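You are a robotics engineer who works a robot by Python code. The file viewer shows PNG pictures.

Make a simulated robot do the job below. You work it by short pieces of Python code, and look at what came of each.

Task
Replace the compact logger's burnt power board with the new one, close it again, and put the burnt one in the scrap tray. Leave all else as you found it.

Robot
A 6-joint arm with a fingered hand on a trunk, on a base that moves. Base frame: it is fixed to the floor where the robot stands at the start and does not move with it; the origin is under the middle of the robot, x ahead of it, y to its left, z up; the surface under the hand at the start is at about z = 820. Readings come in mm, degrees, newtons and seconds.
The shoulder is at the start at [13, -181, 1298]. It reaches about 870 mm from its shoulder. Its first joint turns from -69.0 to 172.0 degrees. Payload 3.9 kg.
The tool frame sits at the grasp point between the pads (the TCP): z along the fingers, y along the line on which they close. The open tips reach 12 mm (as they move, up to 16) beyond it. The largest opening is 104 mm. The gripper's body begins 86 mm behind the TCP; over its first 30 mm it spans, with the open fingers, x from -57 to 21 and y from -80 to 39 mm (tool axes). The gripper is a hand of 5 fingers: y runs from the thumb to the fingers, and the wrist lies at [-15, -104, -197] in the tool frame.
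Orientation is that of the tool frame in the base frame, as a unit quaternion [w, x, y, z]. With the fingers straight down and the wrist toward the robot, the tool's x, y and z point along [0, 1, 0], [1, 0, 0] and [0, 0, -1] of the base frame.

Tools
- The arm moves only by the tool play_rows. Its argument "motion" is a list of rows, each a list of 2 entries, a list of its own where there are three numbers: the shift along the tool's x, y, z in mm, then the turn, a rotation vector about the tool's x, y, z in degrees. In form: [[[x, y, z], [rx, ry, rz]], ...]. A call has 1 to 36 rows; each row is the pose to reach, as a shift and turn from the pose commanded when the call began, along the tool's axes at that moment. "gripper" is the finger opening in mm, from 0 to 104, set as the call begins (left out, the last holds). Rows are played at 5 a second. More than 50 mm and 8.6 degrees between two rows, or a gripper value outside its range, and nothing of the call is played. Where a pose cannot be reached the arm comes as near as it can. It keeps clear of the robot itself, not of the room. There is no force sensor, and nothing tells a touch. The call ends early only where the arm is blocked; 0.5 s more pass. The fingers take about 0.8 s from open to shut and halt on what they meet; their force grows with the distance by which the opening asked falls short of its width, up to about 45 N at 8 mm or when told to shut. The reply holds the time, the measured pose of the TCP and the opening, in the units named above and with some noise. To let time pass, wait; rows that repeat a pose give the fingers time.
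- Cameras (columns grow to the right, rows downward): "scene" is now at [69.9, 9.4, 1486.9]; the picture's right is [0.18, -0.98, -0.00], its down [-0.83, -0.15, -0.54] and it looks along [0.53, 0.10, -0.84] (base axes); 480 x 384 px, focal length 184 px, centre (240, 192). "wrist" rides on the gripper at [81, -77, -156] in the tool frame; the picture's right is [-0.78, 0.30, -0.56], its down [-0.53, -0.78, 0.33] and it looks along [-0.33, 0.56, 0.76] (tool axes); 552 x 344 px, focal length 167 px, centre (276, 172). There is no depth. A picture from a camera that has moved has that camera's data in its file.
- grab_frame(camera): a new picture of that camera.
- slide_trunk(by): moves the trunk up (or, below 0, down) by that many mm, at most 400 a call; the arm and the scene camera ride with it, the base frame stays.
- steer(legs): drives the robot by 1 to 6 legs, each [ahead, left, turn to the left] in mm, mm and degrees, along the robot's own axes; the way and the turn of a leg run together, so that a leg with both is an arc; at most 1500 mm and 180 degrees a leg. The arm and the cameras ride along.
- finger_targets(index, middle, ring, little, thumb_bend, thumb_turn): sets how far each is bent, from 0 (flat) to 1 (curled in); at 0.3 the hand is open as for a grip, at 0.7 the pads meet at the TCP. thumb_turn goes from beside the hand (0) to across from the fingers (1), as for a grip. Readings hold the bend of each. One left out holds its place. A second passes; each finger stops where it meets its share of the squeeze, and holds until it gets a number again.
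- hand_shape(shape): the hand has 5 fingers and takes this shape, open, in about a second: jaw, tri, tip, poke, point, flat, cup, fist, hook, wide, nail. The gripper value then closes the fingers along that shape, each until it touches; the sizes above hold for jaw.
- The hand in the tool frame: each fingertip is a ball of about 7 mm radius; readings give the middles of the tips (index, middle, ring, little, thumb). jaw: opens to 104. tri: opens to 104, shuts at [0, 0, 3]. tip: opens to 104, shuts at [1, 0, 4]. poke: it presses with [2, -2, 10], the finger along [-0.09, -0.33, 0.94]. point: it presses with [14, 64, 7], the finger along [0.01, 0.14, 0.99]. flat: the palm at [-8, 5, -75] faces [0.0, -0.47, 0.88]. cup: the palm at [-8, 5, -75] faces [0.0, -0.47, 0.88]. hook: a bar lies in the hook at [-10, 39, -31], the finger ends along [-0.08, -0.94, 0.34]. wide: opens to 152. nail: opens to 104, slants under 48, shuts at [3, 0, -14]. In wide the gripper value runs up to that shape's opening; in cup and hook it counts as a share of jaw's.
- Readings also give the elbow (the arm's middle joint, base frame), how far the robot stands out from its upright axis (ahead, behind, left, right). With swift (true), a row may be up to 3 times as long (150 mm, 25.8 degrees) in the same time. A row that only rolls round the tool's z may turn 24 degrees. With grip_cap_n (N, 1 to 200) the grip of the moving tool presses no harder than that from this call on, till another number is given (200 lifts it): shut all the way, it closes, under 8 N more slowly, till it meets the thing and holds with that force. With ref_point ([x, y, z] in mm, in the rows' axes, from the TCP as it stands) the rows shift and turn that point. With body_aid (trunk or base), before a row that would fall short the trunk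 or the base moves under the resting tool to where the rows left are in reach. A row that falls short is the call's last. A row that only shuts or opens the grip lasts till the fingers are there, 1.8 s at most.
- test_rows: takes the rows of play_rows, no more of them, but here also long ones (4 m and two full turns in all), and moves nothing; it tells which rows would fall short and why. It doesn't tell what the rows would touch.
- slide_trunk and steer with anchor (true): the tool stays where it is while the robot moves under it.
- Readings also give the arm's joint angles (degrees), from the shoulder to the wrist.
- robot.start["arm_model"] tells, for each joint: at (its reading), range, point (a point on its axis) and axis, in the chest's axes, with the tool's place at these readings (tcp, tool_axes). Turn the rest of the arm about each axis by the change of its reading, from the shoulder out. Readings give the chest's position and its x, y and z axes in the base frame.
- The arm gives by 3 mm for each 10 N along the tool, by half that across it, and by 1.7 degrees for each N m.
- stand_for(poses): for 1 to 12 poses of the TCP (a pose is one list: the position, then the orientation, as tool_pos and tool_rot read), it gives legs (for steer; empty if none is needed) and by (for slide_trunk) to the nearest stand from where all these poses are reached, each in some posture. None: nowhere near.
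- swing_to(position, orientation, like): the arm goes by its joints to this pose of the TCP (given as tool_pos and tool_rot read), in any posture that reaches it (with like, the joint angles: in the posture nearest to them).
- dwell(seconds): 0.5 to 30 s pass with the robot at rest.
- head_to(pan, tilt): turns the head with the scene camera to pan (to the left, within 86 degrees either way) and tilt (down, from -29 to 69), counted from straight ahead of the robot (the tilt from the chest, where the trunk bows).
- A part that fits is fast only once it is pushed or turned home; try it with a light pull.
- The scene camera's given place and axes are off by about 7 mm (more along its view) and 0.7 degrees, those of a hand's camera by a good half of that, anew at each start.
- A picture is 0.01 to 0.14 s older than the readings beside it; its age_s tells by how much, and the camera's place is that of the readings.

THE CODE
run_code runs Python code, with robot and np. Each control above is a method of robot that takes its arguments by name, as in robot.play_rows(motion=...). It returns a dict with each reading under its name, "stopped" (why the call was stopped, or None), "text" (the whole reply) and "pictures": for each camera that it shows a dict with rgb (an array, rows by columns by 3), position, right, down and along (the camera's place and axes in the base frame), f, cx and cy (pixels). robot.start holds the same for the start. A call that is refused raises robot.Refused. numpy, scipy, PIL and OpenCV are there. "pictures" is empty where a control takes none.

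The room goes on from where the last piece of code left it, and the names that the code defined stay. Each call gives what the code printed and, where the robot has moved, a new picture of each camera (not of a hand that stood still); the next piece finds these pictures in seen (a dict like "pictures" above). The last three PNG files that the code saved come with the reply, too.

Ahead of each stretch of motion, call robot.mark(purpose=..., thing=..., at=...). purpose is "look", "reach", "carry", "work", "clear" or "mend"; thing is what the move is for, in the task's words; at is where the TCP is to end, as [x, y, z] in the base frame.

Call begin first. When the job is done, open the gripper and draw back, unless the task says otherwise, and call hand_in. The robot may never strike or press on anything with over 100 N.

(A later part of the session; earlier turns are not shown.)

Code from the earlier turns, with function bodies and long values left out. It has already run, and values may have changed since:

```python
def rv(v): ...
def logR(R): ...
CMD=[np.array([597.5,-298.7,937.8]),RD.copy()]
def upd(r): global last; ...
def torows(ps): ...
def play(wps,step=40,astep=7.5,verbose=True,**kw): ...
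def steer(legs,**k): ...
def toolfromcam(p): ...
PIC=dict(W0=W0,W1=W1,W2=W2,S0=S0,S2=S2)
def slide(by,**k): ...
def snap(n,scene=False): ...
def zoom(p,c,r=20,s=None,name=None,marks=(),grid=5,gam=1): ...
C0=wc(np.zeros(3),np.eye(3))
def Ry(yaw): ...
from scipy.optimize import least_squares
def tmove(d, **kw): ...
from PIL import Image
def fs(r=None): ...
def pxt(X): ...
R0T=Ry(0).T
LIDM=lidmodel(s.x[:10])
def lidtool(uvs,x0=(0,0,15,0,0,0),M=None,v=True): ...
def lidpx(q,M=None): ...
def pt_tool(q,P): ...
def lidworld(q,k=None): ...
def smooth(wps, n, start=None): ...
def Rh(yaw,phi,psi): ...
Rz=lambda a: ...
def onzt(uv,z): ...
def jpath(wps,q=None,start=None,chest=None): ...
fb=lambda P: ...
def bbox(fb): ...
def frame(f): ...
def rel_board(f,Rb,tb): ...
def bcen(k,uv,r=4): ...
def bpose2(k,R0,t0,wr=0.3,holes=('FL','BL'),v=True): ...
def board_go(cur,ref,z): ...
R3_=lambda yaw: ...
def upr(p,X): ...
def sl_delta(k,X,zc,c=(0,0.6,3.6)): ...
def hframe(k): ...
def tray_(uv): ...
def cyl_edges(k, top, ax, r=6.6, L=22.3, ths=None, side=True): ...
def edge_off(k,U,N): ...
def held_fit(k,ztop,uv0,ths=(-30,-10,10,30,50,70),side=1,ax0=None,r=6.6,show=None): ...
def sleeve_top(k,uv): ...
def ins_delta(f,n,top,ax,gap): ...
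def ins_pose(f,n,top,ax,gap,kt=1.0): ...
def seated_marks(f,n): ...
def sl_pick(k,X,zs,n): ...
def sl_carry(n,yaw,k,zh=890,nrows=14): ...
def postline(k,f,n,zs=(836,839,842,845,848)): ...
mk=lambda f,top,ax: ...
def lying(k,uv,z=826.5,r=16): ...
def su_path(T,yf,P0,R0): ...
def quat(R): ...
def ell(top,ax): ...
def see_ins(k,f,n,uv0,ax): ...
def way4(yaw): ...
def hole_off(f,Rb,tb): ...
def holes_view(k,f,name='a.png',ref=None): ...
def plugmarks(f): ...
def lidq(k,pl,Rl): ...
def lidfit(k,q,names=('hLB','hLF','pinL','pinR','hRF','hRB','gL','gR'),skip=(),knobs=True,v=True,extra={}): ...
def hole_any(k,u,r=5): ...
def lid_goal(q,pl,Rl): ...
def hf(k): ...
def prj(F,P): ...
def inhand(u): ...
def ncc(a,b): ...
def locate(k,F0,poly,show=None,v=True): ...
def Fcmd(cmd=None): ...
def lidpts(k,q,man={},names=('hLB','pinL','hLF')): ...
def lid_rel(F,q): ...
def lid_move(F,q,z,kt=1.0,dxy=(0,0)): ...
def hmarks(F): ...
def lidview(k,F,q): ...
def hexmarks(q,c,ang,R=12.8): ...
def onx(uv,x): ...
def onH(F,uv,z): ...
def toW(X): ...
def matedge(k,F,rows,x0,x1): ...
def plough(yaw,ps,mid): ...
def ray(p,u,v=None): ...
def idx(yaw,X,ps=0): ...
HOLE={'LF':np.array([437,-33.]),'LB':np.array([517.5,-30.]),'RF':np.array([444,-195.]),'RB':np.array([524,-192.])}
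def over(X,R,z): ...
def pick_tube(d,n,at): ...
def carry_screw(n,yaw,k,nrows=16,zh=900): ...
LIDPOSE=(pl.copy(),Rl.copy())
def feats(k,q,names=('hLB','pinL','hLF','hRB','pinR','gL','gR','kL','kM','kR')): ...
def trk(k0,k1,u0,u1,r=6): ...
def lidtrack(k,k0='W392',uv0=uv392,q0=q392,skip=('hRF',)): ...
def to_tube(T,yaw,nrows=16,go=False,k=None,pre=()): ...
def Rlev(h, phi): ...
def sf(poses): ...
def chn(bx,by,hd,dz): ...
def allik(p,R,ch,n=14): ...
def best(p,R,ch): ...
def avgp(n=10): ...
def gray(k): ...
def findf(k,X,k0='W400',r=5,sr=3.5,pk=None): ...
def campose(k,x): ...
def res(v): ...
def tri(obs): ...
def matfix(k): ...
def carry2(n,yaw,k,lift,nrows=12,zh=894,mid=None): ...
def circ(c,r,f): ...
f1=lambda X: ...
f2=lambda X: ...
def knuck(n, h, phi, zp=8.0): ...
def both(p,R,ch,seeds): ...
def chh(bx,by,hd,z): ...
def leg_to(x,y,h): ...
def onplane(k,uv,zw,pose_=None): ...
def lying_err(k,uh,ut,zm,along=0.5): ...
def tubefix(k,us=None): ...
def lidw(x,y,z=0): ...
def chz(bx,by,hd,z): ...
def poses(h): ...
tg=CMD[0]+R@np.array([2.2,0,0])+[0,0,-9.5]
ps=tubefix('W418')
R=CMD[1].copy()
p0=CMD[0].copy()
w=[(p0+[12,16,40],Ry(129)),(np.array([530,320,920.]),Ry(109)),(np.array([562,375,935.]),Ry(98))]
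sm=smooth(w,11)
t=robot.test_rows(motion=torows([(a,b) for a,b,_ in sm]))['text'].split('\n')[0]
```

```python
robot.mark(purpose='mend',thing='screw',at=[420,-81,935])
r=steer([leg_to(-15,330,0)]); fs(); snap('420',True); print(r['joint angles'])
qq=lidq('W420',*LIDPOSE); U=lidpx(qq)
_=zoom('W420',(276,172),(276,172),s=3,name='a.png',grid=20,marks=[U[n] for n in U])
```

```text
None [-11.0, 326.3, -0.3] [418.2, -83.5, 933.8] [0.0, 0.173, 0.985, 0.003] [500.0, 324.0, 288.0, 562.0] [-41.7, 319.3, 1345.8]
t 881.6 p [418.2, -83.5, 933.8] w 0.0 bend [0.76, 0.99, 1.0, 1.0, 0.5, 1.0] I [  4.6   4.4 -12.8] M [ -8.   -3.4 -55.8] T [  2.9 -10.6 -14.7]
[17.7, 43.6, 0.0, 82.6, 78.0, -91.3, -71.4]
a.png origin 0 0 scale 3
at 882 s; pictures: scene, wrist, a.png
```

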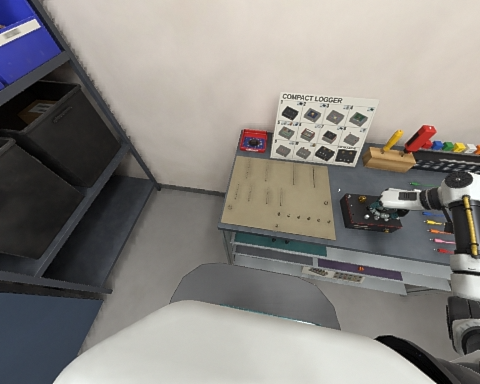

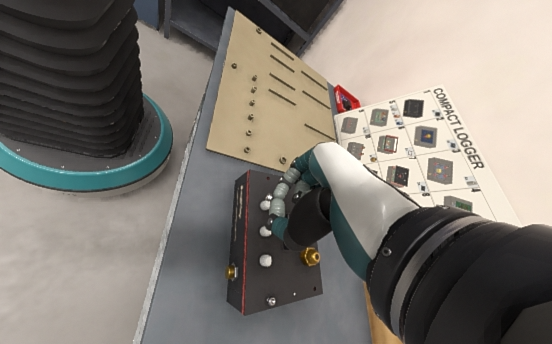

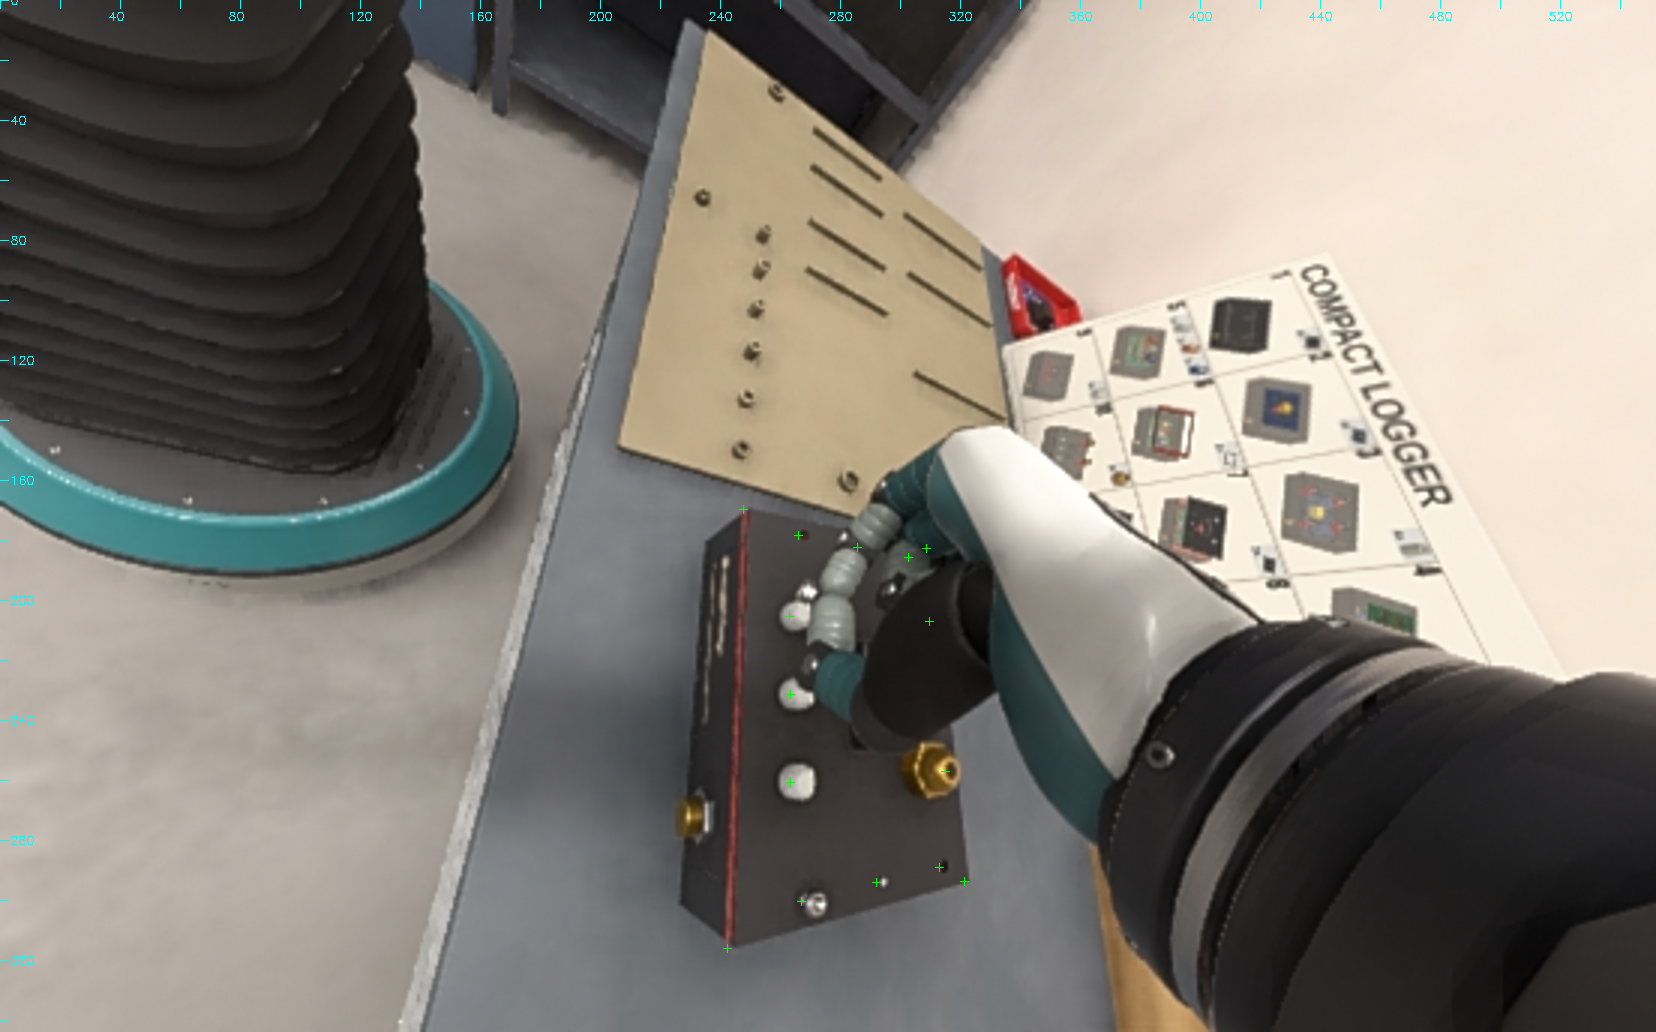

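```python
qq=lidtool({'hLF':(267.7,178.3),'cLF':(249.5,170),'cRF':(244,315.5),'cRB':(323,293.3),'hRB':(314.5,288.7),'pinR':(294,294),'kR':(265.3,260.5),'gR':(316.5,257)},qq); pl,Rl=lidworld(qq,'W420')
print(onzt((269.3,198),-6).round(1))
LP2=(pl.copy(),Rz(logR(Rl)[2]))
def lidw(x,y,z=0): return LP2[0]+LP2[1]@np.array([x,y,z],float)
R=Ry(68); tg=lidw(-50,72,7)-R@np.array([9.8,-2.8,-5.7]); print(tg)
w=[(np.r_[CMD[0][:2]*.3+tg[:2]*.7,915],R),(tg+[0,0,10],R),(tg,R)]
sm=smooth(w,7); t=robot.test_rows(motion=torows([(a,b) for a,b,_ in sm]+[(tg-[0,0,8],R)]))['text'].split('\n')[0]; print(t)
if t.startswith('every'):
    robot.mark(purpose='mend',thing='screw',at=(tg-[0,0,6]).round(1).tolist())
    play(sm); fs(); snap('421'); qq=lidq('W421',*LP2); U=lidpx(qq)
    _=zoom('W421',(295,260),(70,84),name='a.png',grid=10,marks=[U[n] for n in U],gam=.8)
```

```text
in tool [-63.5  -6.5  54.4] rot [ -0.1  -0.4 -67.1] res 0.4
  lid world [ 477.4 -113.5  881.7] [ 0.5 -0.6  3.1] corner z {'cLF': 881.7, 'cRF': 880.3, 'cLB': 883.1, 'cRB': 881.7}
[10.9 -3.  -6. ]
[433.67 -45.42 883.02]
every row is in reach
t 883.4 stop None pos [432.4 -44.9 882.5] err [-1.3  0.5 -0.5] rerr [-0.1 -0.1  0.2] w 0.0 q [18.1, 34.2, 0.0, 79.1, 68.1, -88.1, -72.5]
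t 883.4 p [432.4, -44.9, 882.5] w 0.0 bend [0.76, 0.99, 1.0, 1.0, 0.5, 1.0] I [  4.6   4.4 -12.8] M [ -8.   -3.4 -55.8] T [  2.9 -10.6 -14.7]
a.png origin 225 176 scale 5
at 883 s; pictures: scene, wrist, a.png
```

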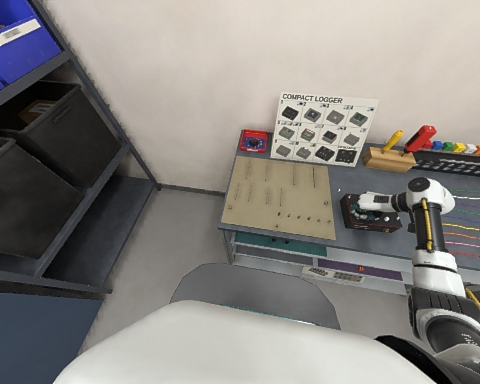

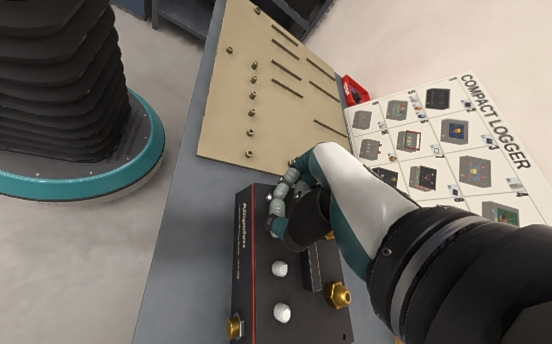

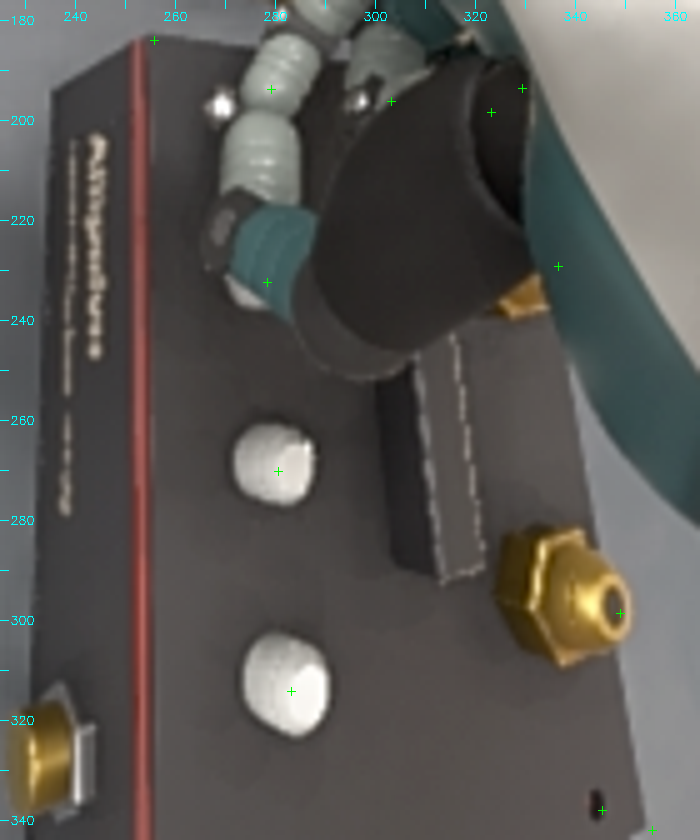

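```python
def lidfix(k,uvs,w={}):
    pt,Rt=toolfromcam(PIC[k]); q0=lidq(k,*LP2); P=np.array([LIDM[n] for n in uvs],float); UU=np.array(list(uvs.values()),float); wt=np.array([w.get(n,0.4 if n[0]=='k' else 1) for n in uvs])[:,None]
    s=least_squares(lambda x:np.r_[((pxt((P@rv(x[3:]).T)@R0T.T+x[:3])-UU)*wt/.25).ravel(),logR(rv(x[3:])@rv(q0[3:]).T)/.35],q0,loss='soft_l1'); q=s.x; U=lidpx(q)
    print(k,{n:round(float(np.linalg.norm(U[n]-uvs[n])),1) for n in uvs},'rot',logR(rv(q[3:])@rv(q0[3:]).T).round(1)); return q
def tool2lid(q,X): return rv(q[3:]).T@(R0T.T@(np.array(X,float)-q[:3]))
qq=lidfix('W421',{'cLF':(255,184),'kM':(279.8,269),'kR':(282.2,313),'gR':(347.8,297.7),'hRB':(344.3,337),'cRB':(354,341)})
print('nail',tool2lid(qq,[3.3,-2.7,-5.7]).round(1),'head',tool2lid(qq,[10.9,-3,-6]).round(1),'thumb',tool2lid(qq,[2.7,-14,-15]).round(1))
_=zoom('W421',(270,200),(13,13),s=24,gam=0.8,name='a.png')
```

```text
W421 {'cLF': 0.1, 'kM': 0.4, 'kR': 0.0, 'gR': 0.1, 'hRB': 0.1, 'cRB': 0.2} rot [ 0.   0.1 -0. ]
nail [-44.7  69.3   8.8] head [-51.7  72.2   9.1] thumb [-48.9  58.7  18.1]
a.png origin 257 187 scale 24
at 883 s; pictures: a.png
```

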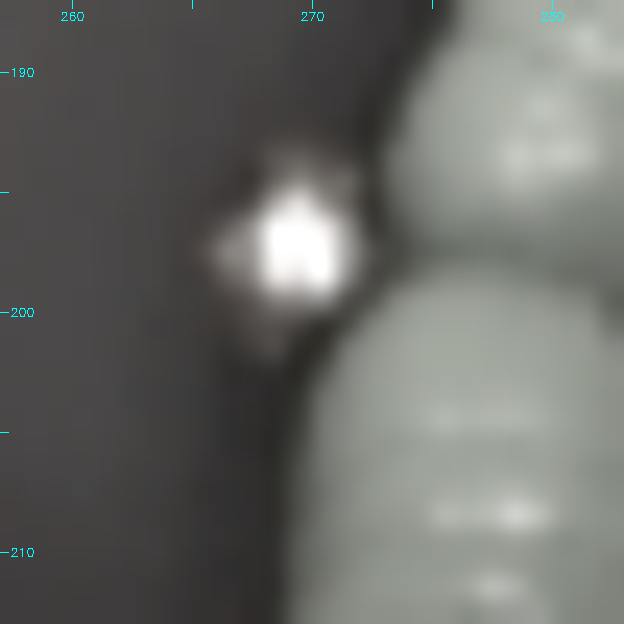

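```python
robot.mark(purpose='mend',thing='screw',at=(CMD[0]-[0,0,7.3]).round(1).tolist())
tmove([(-0.7,0,3.5),(-1,0,6),(-1,0,7.3)],grip_cap_n=2); fs(); snap('422a')
tmove([(0,0,0),(0,0,0)],gripper=14); fs(); snap('422b')
Image.fromarray(np.hstack([zoom(k,(272,200),(13,13),s=24,gam=0.8) for k in ('W422a','W422b')])).save('a.png')
```

```text
t 884.4 stop None pos [435.4 -44.8 878.1] err [0.8 1.  2.4] rerr [0.  0.  0.1] w 0.0 q [18.5, 33.7, 0.0, 77.9, 67.5, -87.8, -73.4]
t 884.4 p [435.4, -44.8, 878.1] w 0.0 bend [0.76, 0.97, 0.99, 1.0, 0.5, 1.0] I [  3.8   4.1 -12.9] M [ -8.5  -4.3 -53.3] T [  2.9  -8.6 -16.1]
t 885.6 stop None pos [433.5 -45.2 877.4] err [-1.1  0.6  1.7] rerr [0.  0.1 0.2] w 15.2 q [18.5, 33.6, 0.0, 77.8, 67.5, -87.8, -73.5]
t 885.6 p [433.5, -45.2, 877.4] w 15.2 bend [0.73, 0.94, 0.96, 0.96, 0.5, 1.0] I [  3.4  15.5 -12.7] M [ -8.6  -3.9 -47.7] T [  3.1 -15.2 -14.7]
at 886 s; pictures: scene, wrist, a.png
```

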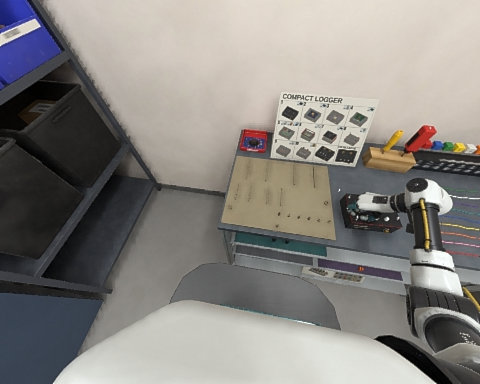

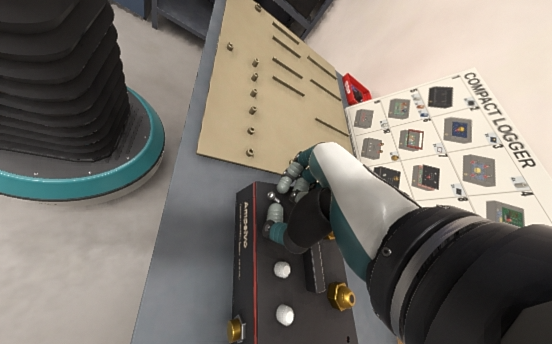

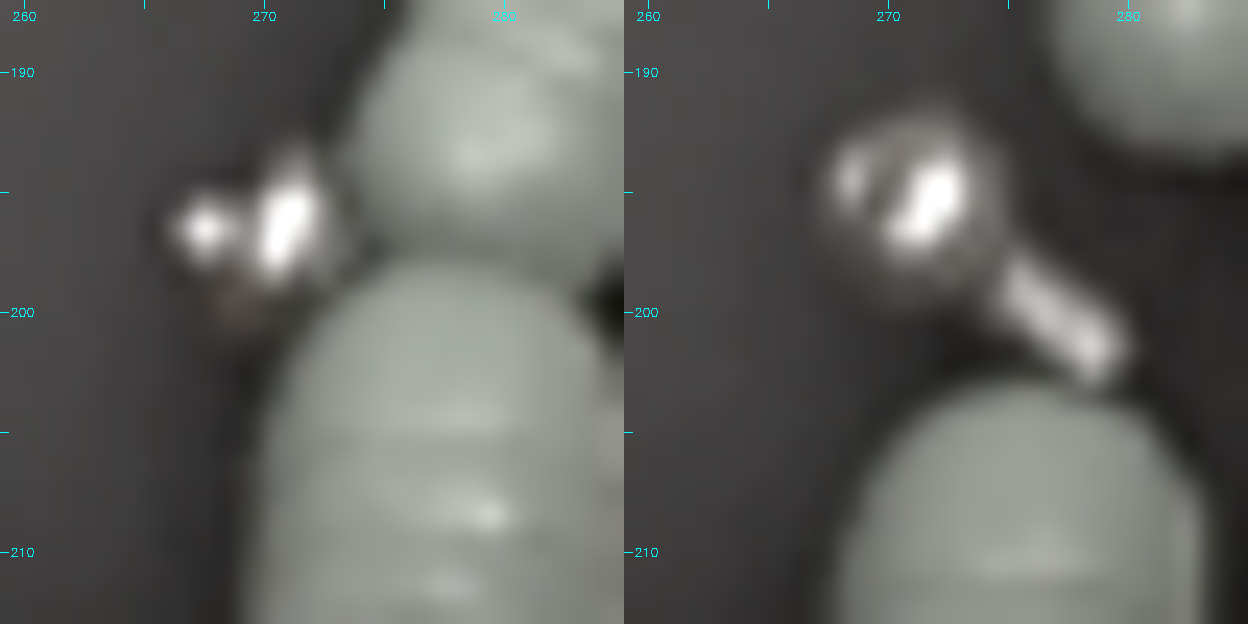

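```python
_=zoom('W422b',(295,260),(70,84),name='a.png',grid=10,gam=.8)
U421={'cLF':(255,184),'kM':(279.8,269),'kR':(282.2,313),'gR':(347.8,297.7)}
uv={n:trk('W421','W422b',u,np.array(u)+[2,1],r=8 if n!='cLF' else 5)[1] for n,u in U421.items()}; print(uv)
qq=lidfix('W422b',uv)
def onlid(q,uv,z):
    o=tool2lid(q,C0['position']); d=tool2lid(q,onzt(uv,0))-o; return o+d*(z-o[2])/d[2]
SHl=onlid(qq,(271,195.7),3.6); STl=onlid(qq,(278.7,202),2); hd=np.degrees(np.arctan2(*(STl-SHl)[1::-1])); print(SHl.round(1),STl.round(1),np.linalg.norm(STl-SHl).round(1),hd.round(1),'nail',tool2lid(qq,[3.3,-2.7,-5.7]).round(1))
h=hd+3; Rg=Rh(h-90,62,0); NE=np.array([3.3,-2.7,-5.7]); pg=lidw(*SHl[:2],4.6)-Rg@NE
for z in (1204,1250,1296): print(z,both(pg,Rg,chz(-11,326,-0.3,z),([3,18,0,105,-42,-85,139],)))
```

```text
a.png origin 225 176 scale 5
{'cLF': array([256.25, 182.25]), 'kM': array([282.3, 270. ]), 'kR': array([285.2, 315. ]), 'gR': array([351.8, 299.2])}
W422b {'cLF': 0.1, 'kM': 0.3, 'kR': 0.4, 'gR': 0.1} rot [-0.   0.1  0. ]
[-48.1  74.7   3.6] [-36.9  68.5   2. ] 13.0 -28.8 nail [-43.3  69.1   3. ]
1204 (20, [-1, -3, 107, -64, -73, 141], 31)
1250 (21, [-3, -2, 98, -67, -69, 150], 29)
1296 (13, [-4, -1, 88, -69, -65, 159], 29)
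at 886 s; pictures: a.png
```

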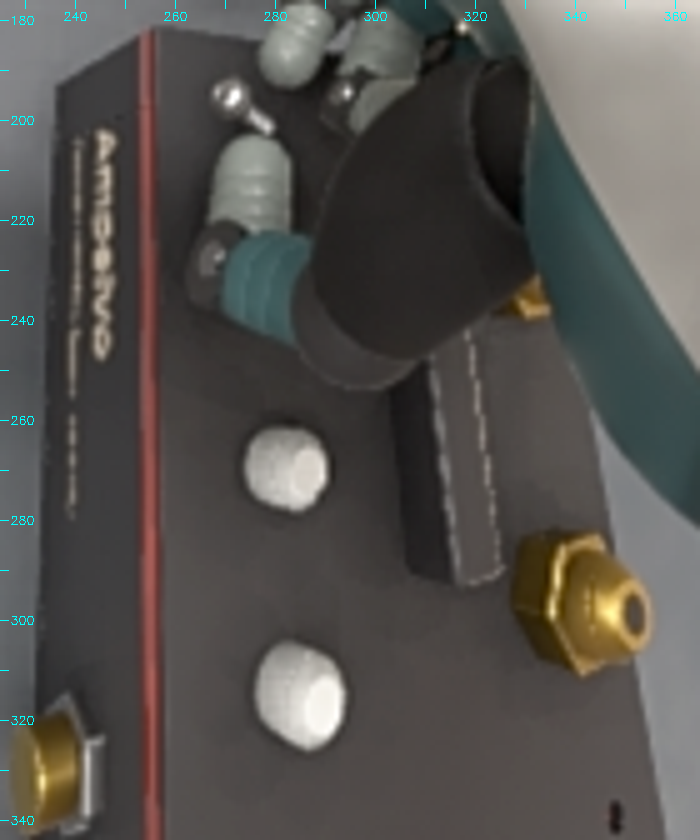

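```python
Ri=Rh(-60,-20,0); pr=np.r_[HOLE['RB'],890]-Ri@NE
print(sf([(pg,Rg),(pg-Rg[:,2]*25+[0,0,10],Rg),(pr,Ri)]))
# path check with the model for the stand y=372, chest 1230
ch=chz(-11,372,0,1230)
hvg=pg-Rg[:,2]*16+[0,0,4]
w=[(np.array([440,-40,915.]),Ry(60)),(np.array([450,-35,945.]),Rh(10,0,0)),(np.array([440,-35,950.]),Rh(-50,15,0)),(np.array([425,-32,935.]),Rh(-90,40,0)),(hvg+[-4,2,14],Rh(h-86,58,0)),(hvg,Rg)]
print('high trunk, here'); o=jpath(w); print([x[1] for x in o[::4]],max(x[0] for x in o))
print('low'); o=jpath(w[2:],q=np.array([15,15,0,90,-20,-85,70.]),start=w[2],chest=ch); print([(x[1],x[2][0]) for x in o[::2]+o[-1:]],max(x[0] for x in o))
```

```text
legs: [] | by: -400.0
high trunk, here
[[18, 35, 81, 68, -86, -67], [10, 38, 95, 63, -76, -41], [5, 36, 104, 46, -70, -13], [3, 31, 108, 29, -70, 11], [1, 27, 110, 14, -72, 34], [1, 20, 110, 0, -77, 55], [-3, 14, 110, -15, -73, 78], [-6, 7, 107, -32, -67, 103], [-8, 1, 97, -56, -61, 137]] 0.0
low
[([3, 48, 124, 21, -89, 75], 131), ([-1, 44, 126, 12, -88, 86], 123), ([-2, 38, 126, 2, -89, 94], 116), ([-2, 30, 126, -9, -89, 101], 109), ([-2, 23, 124, -19, -88, 108], 102), ([-4, 16, 121, -33, -82, 117], 88), ([-5, 10, 115, -45, -77, 129], 76), ([-5, 6, 106, -57, -73, 145], 42), ([-5, 6, 106, -57, -73, 145], 42)] 0.0
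at 886 s; pictures: scene, wrist
```

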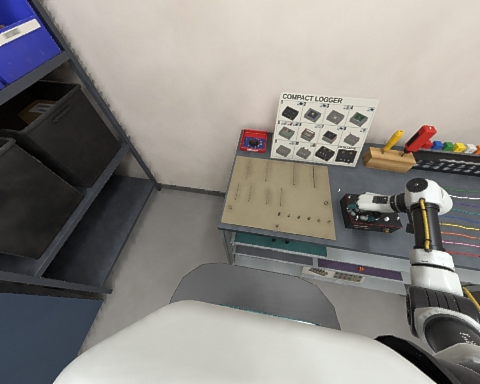

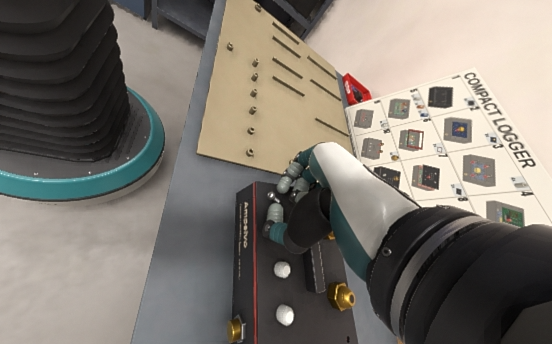

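```python
p0,R0=CMD[0].copy(),CMD[1].copy()
w=[(p0+[0,0,14],R0),(np.array([440,-40,915.]),Ry(58)),(np.array([450,-35,942.]),Rh(10,0,0)),(np.array([440,-35,948.]),Rh(-55,18,0))]
sm=smooth(w,21); t=robot.test_rows(motion=torows([(a,b) for a,b,_ in sm]))['text'].split('\n')[0]; print(t)
if t.startswith('every'):
    robot.mark(purpose='mend',thing='screw',at=[440,-35,948])
    play(sm,astep=8.4,gripper=17)
    steer([[0,60,0]],anchor=True); slide(-100,anchor=True); snap('423')
    qq=lidq('W423',*LP2); U=lidpx(qq)
    _=zoom('W423',(276,172),(276,172),s=3,name='a.png',grid=20,marks=[U[n] for n in U]+[pxt(pt_tool(qq,SHl))[0]])
```

```text
every row is in reach
t 891.1 stop None pos [438.2 -32.6 948.8] err [-1.8  2.4  0.8] rerr [-0.1 -0.   0.1] w 15.9 q [0.2, 17.1, 0.0, 111.1, -6.6, -77.6, 65.2]
None [-14.8, 387.3, -0.4] [438.5, -33.0, 949.3] [-0.046, 0.941, 0.299, 0.15] [488.0, 324.0, 284.0, 485.0] [-42.0, 383.1, 1344.2]
None [440.4, -34.1, 949.3] [-0.046, 0.941, 0.299, 0.15] [-33.1, 382.2, 1244.9] [[0.9994, -0.0063, -0.033], [0.0064, 1.0, 0.0035], [0.033, -0.0037, 0.9994]] [34.2, -25.3, 1008.4] [2.3, 43.8, 0.0, 121.5, 15.9, -87.0, 77.7] [-349.0, 108.0]
a.png origin 0 0 scale 3
at 895 s; pictures: scene, wrist, a.png
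```

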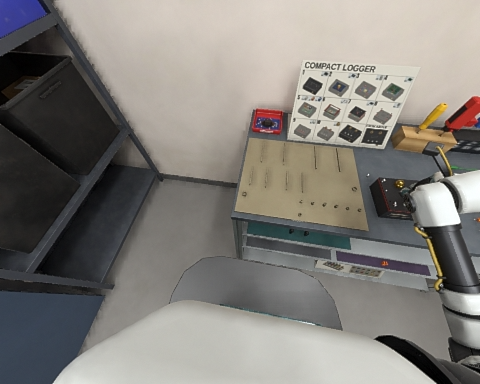

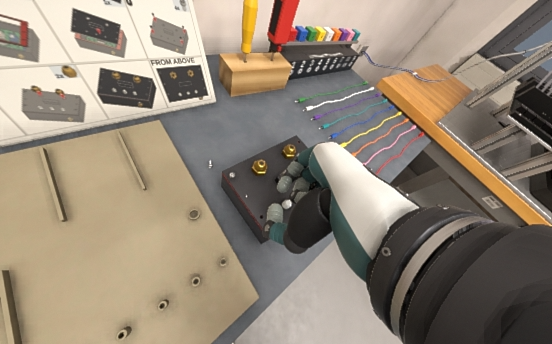

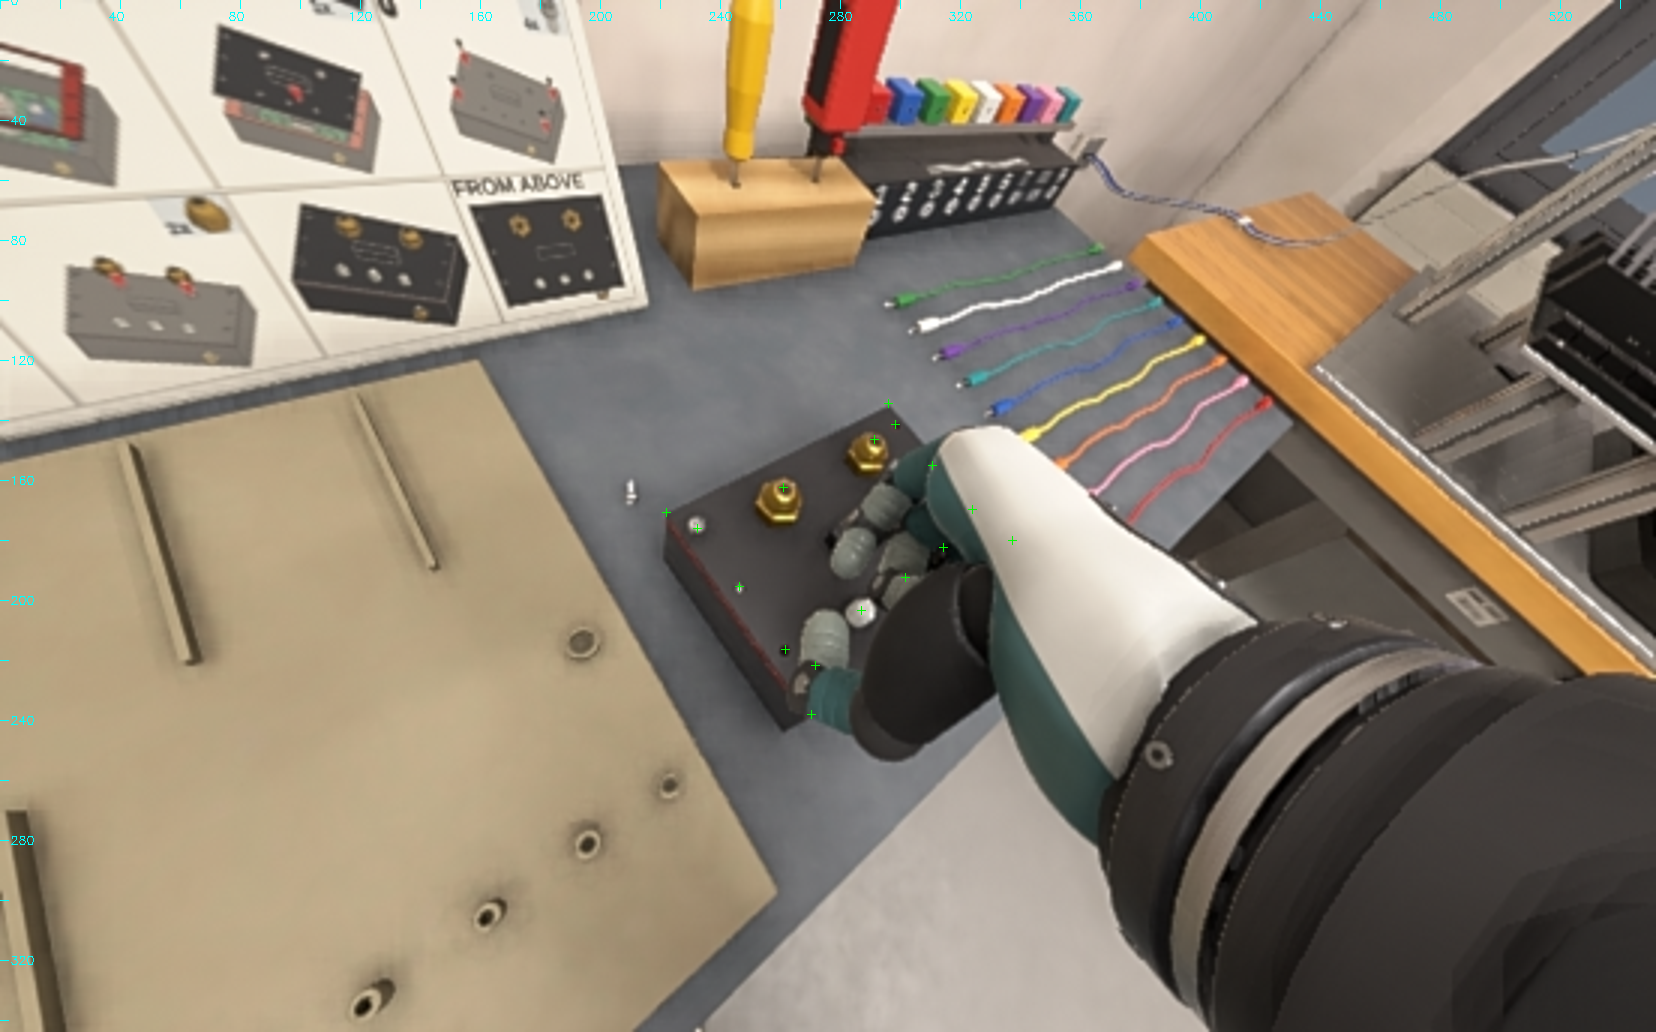

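```python
hvg=pg-Rg[:,2]*10+[0,0,3]
w=[(np.array([428,-33,932.]),Rh(-90,40,0)),(hvg+[-4,2,13],Rh(h-87,58,0)),(hvg,Rg)]
sm=smooth(w,14); t=robot.test_rows(motion=torows([(a,b) for a,b,_ in sm]+[(pg,Rg)]))['text'].split('\n')[0]; o=jpath(w+[(pg,Rg)]); print(t,o[-1])
if t.startswith('every'):
    robot.mark(purpose='mend',thing='screw',at=pg.round(1).tolist())
    play(sm,astep=8.4); fs(); snap('424',True)
    qq=lidq('W424',*LP2); U=lidpx(qq)
    _=zoom('W424',(270,165),(75,65),name='a.png',grid=10,marks=[U[n] for n in U],gam=.8)
    _=zoom('W424',(268,200),(16,14),name='b.png',marks=[pxt(pt_tool(qq,X))[0] for X in (SHl,STl)],gam=.8)
```

```text
every row is in reach (np.float64(0.0), [-3, 9, 98, -56, -70, 150], (29, 'bench', 7))
t 898.5 stop None pos [418.1 -40.3 888.4] err [-1.2  1.4 -0. ] rerr [ 0.1  0.1 -0.1] w 15.9 q [-4.1, 7.9, 0.0, 101.3, -56.7, -71.5, 148.1]
t 898.5 p [418.1, -40.3, 888.4] w 15.9 bend [0.73, 0.93, 0.95, 0.96, 0.5, 1.0] I [  2.8  16.3 -12.2] M [ -9.5  -3.8 -46.8] T [  2.6 -16.1 -15.2]
a.png origin 195 100 scale 7
b.png origin 252 186 scale 35
at 899 s; pictures: scene, wrist, a.png, b.png
```

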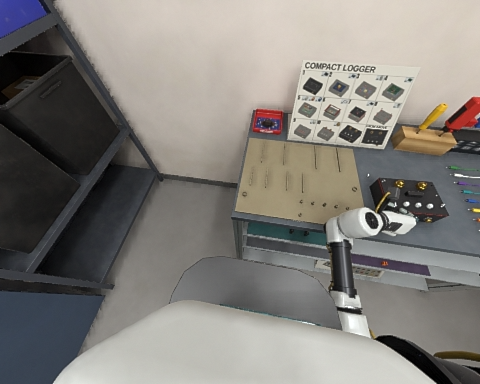

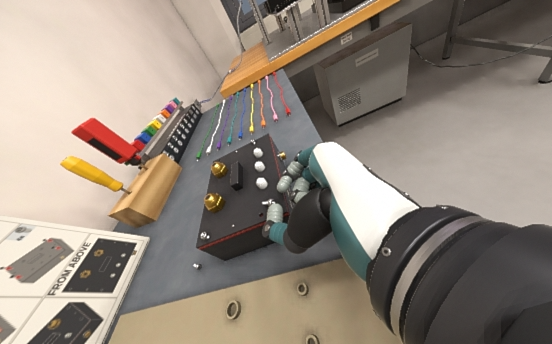

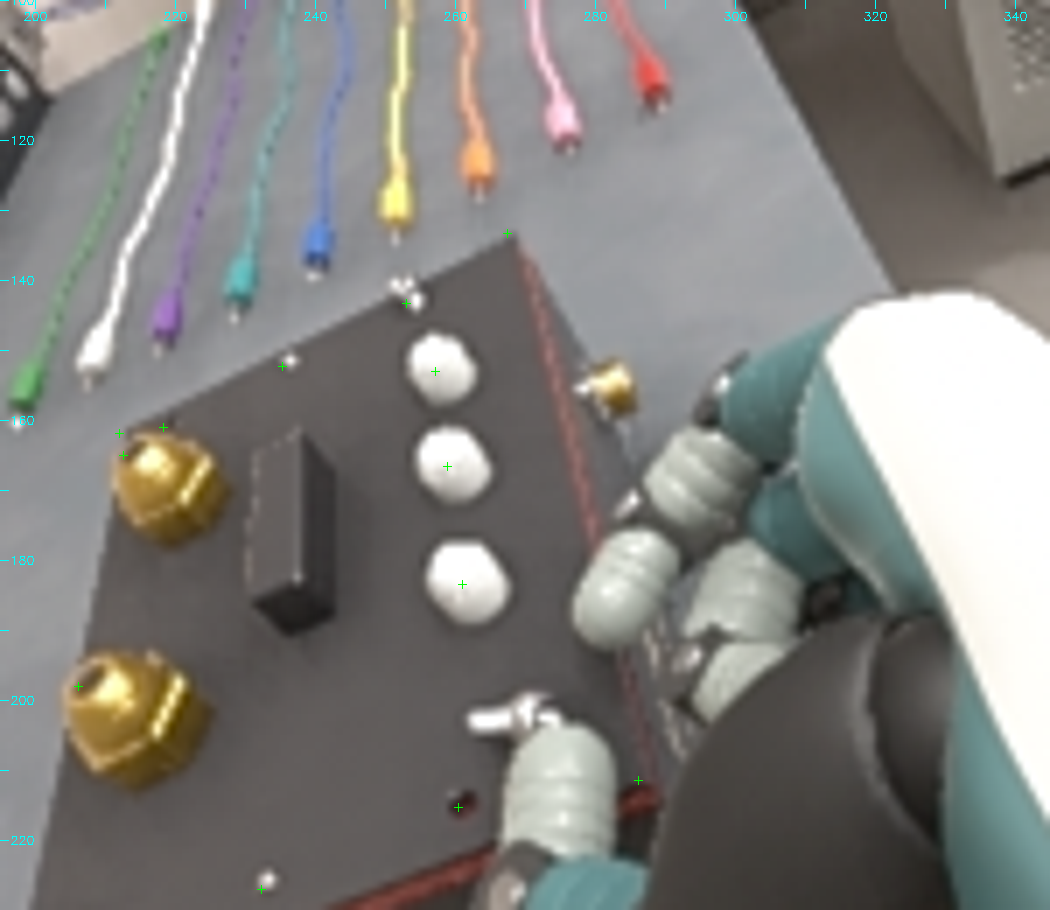

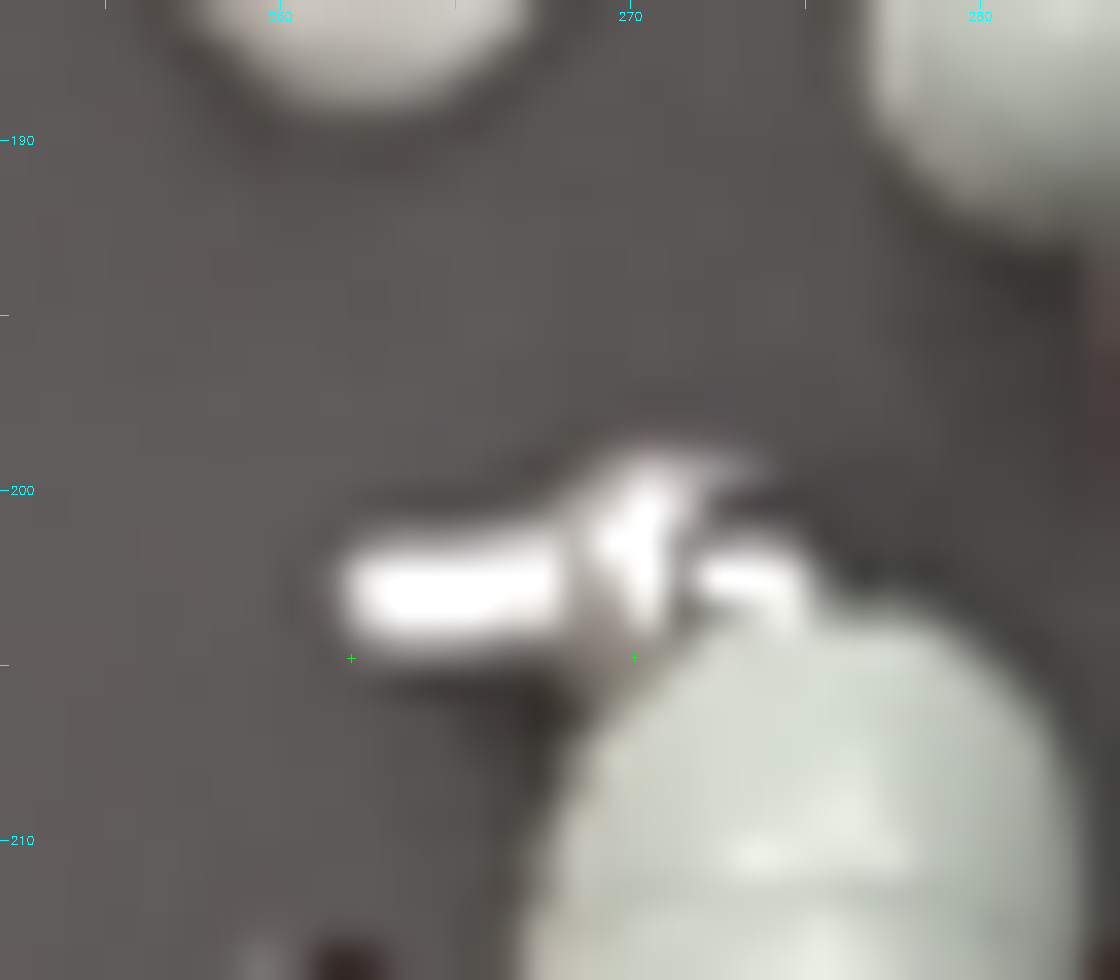

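```python
LIDM['pinLt']=(LIDM['pinL'][0],81.,1.5); LIDM['pinRt']=(LIDM['pinL'][0],-81.,1.5); LIDM['sLB']=(LIDM['hLB'][0],81.,7.2); LIDM['sRF']=(LIDM['hRF'][0],-81.,7.2)
uv424={'hLF':(261,214.7),'pinLt':(233.2,225.8),'pinRt':(236.4,151.4),'cRF':(268.3,133.3),'gL':(208,197.7),'gR':(214,164.3),'kL':(262,183.2),'kM':(259.8,166.2),'kR':(258,152.6)}
qq=lidfix('W424',uv424); U=lidpx(qq)
_=zoom('W424',(215,232),(30,24),name='a.png',marks=[U[n] for n in U],gam=.8)
SH2=onlid(qq,(271.3,202.6),3.6); ST2=onlid(qq,(263,203.3),2); print(SH2.round(1),ST2.round(1),np.linalg.norm(ST2-SH2).round(1),np.degrees(np.arctan2(*(ST2-SH2)[1::-1])).round(1))
print('in tool',pt_tool(qq,SH2).round(1),pt_tool(qq,ST2).round(1),'old est',pt_tool(qq,SHl).round(1))
print('nail in lid',tool2lid(qq,NE).round(1),'thumb',tool2lid(qq,[2.6,-16,-15]).round(1),'index',tool2lid(qq,[2.8,16,-13]).round(1))
_=zoom('W424',(268,202),(10,8),name='b.png',gam=2.2)
```

```text
W424 {'hLF': 0.4, 'pinLt': 0.3, 'pinRt': 0.4, 'cRF': 0.1, 'gL': 0.2, 'gR': 0.4, 'kL': 0.0, 'kM': 0.3, 'kR': 0.3} rot [-0.  -0.5  0.1]
a.png origin 185 208 scale 20
[-49.   72.5   3.6] [-37.1  67.1   2. ] 13.2 -24.6
in tool [-0.8  0.7  9.1] [ 3.9 -0.2 21.4] old est [-1.  -1.7  8.8]
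nail in lid [-57.2  80.7  14.3] thumb [-58.3  96.5  18.1] index [-72.   67.5  17.2]
b.png origin 258 194 scale 62
at 899 s; pictures: a.png, b.png
```

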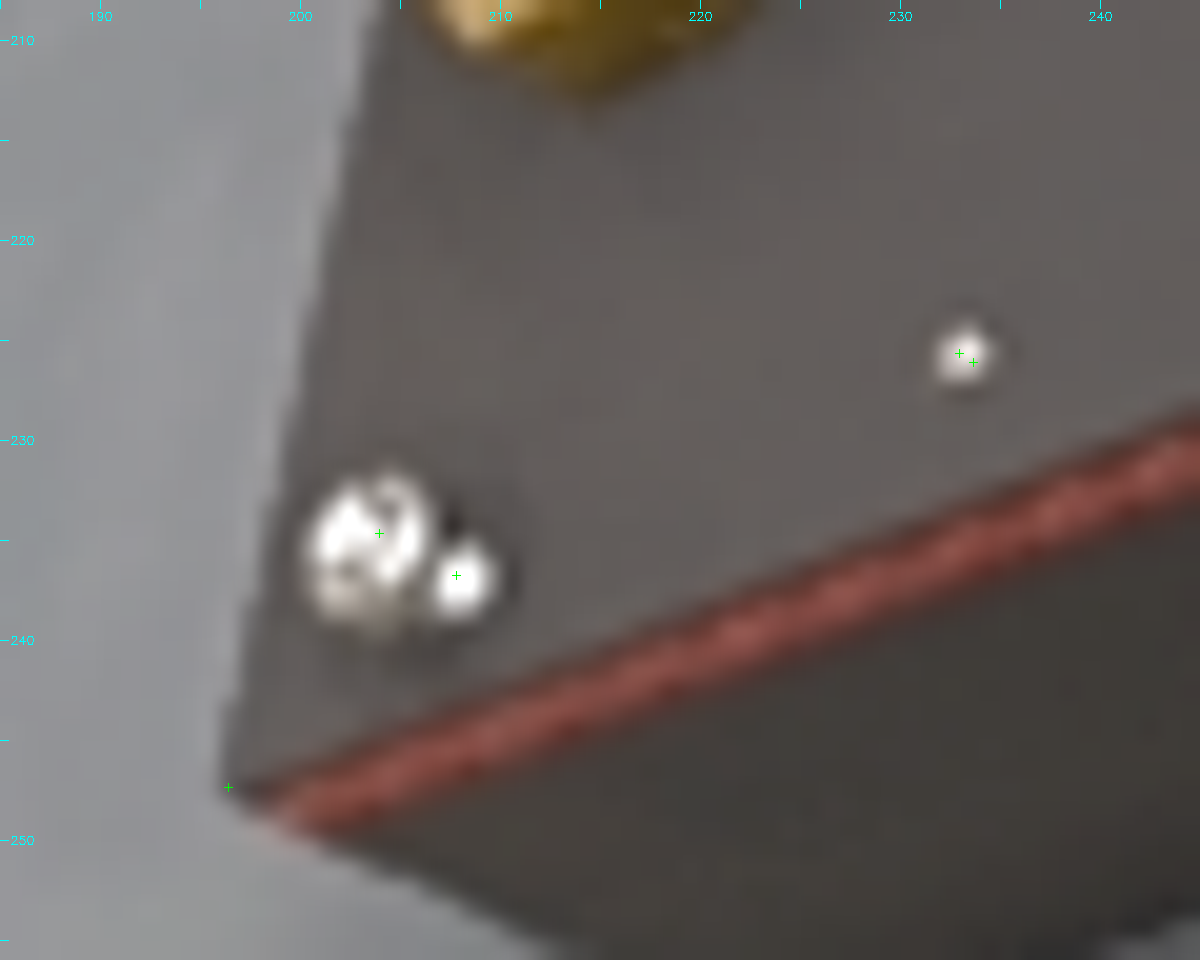

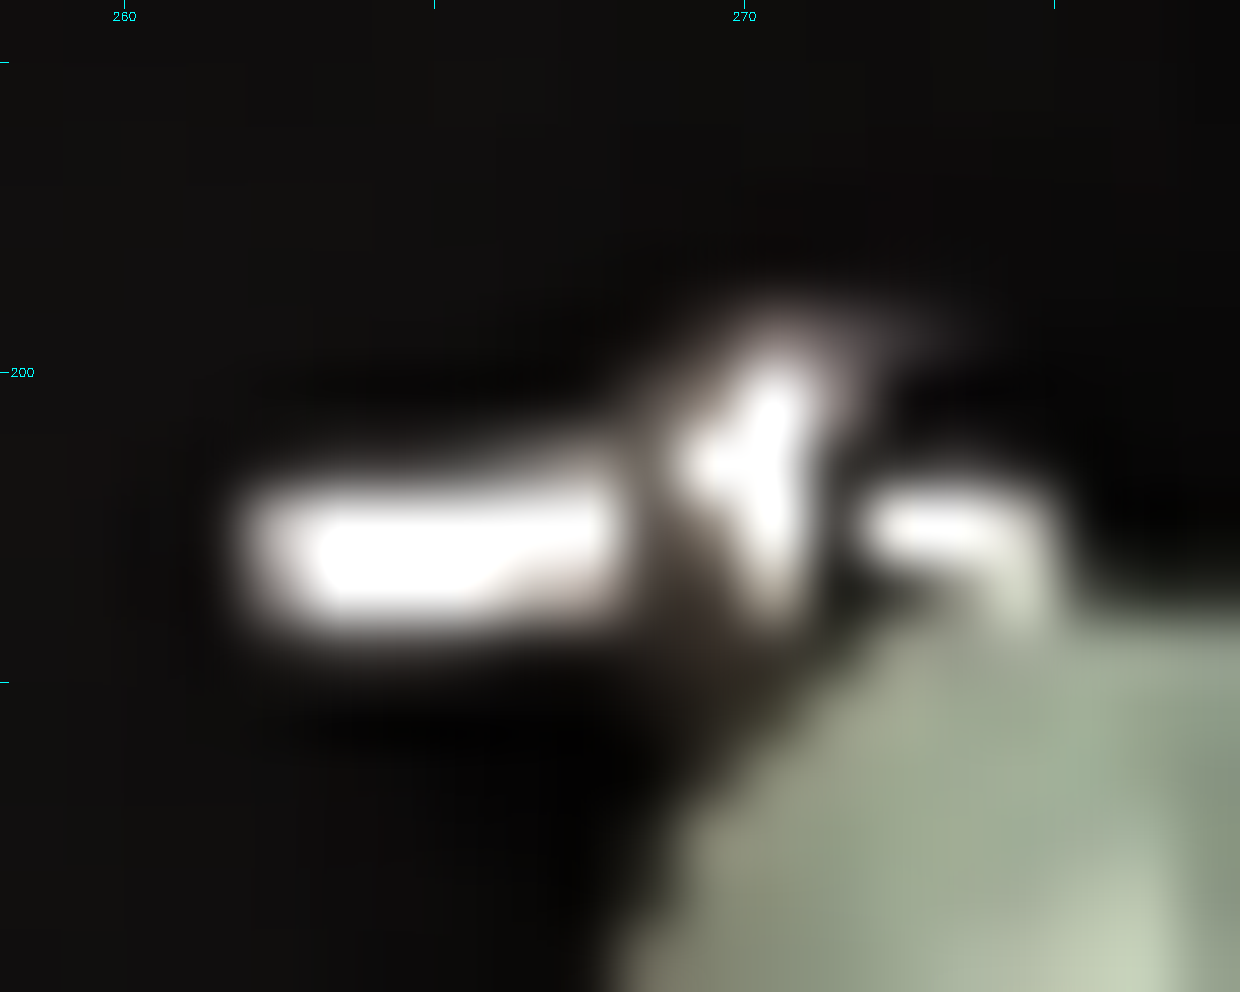

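```python
uv424.update({'cLB':(196,247.5),'sLB':(203.7,235)}); q424=lidfix('W424',uv424)
LP3=None
def lidtrack2(k,k0,uv0,q0,skip=()):
    pt,Rt=toolfromcam(PIC[k0]); plw=pt+Rt@q0[:3]; Rlw=Rt@R0T@rv(q0[3:]); U=lidpx(lidq(k,plw,Rlw)); U0=lidpx(q0); o={}
    for n in uv0:
        if n in skip: continue
        c,u=trk(k0,k,uv0[n],U[n]+np.array(uv0[n])-U0[n],r=8 if n[0] in 'kg' else 5)
        if c>0.85: o[n]=u-(np.array(uv0[n])-U0[n])
    return lidfix(k,o)
d=pt_tool(q424,onlid(q424,(271.3,202.6),3.6))-[1.7,-2.4,-5.9]; print(d)
tmove([d*[.6,.7,.35],d*[1,1,.7],d-[0,0,2.5]]); fs(); snap('425')
qq=lidtrack2('W425','W424',uv424,q424,skip=('hLF',)); print('head',pt_tool(qq,SH2).round(1),'nail',tool2lid(qq,NE).round(1),'thumb',tool2lid(qq,[2.6,-16,-15]).round(1),'index',tool2lid(qq,[2.8,16,-13]).round(1))
_=zoom('W425',(271,201),(13,11),name='b.png',marks=[pxt(pt_tool(qq,X))[0] for X in (SH2,ST2)],gam=1.3)
```

```text
W424 {'hLF': 0.4, 'pinLt': 0.3, 'pinRt': 0.4, 'cRF': 0.2, 'gL': 0.3, 'gR': 0.4, 'kL': 0.1, 'kM': 0.2, 'kR': 0.3, 'cLB': 0.1, 'sLB': 0.2} rot [-0.  -0.4 -0. ]
[-2.24  2.75 14.41]
t 899.5 stop None pos [426.1 -47.8 881.4] err [-0.5  0.5  0.5] rerr [ 0.1  0.2 -0.2] w 15.9 q [-2.9, 9.0, 0.0, 98.6, -56.1, -70.6, 149.5]
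t 899.5 p [426.1, -47.8, 881.4] w 15.9 bend [0.73, 0.93, 0.95, 0.96, 0.5, 1.0] I [  2.8  16.3 -12.2] M [ -8.   -3.8 -46.8] T [  2.6 -16.1 -15.2]
W425 {'pinLt': 0.5, 'pinRt': 0.3, 'cRF': 0.2, 'gL': 0.4, 'gR': 0.1, 'kL': 0.5, 'kM': 0.3, 'kR': 0.2, 'cLB': 0.1, 'sLB': 0.1} rot [-0.2 -0.2  0. ]
head [ 1.2 -2.8 -4.2] nail [-49.3  72.5   6.1] thumb [-50.4  88.3   9.9] index [-64.1  59.3   9.1]
b.png origin 258 190 scale 45
at 900 s; pictures: scene, wrist, b.png
```

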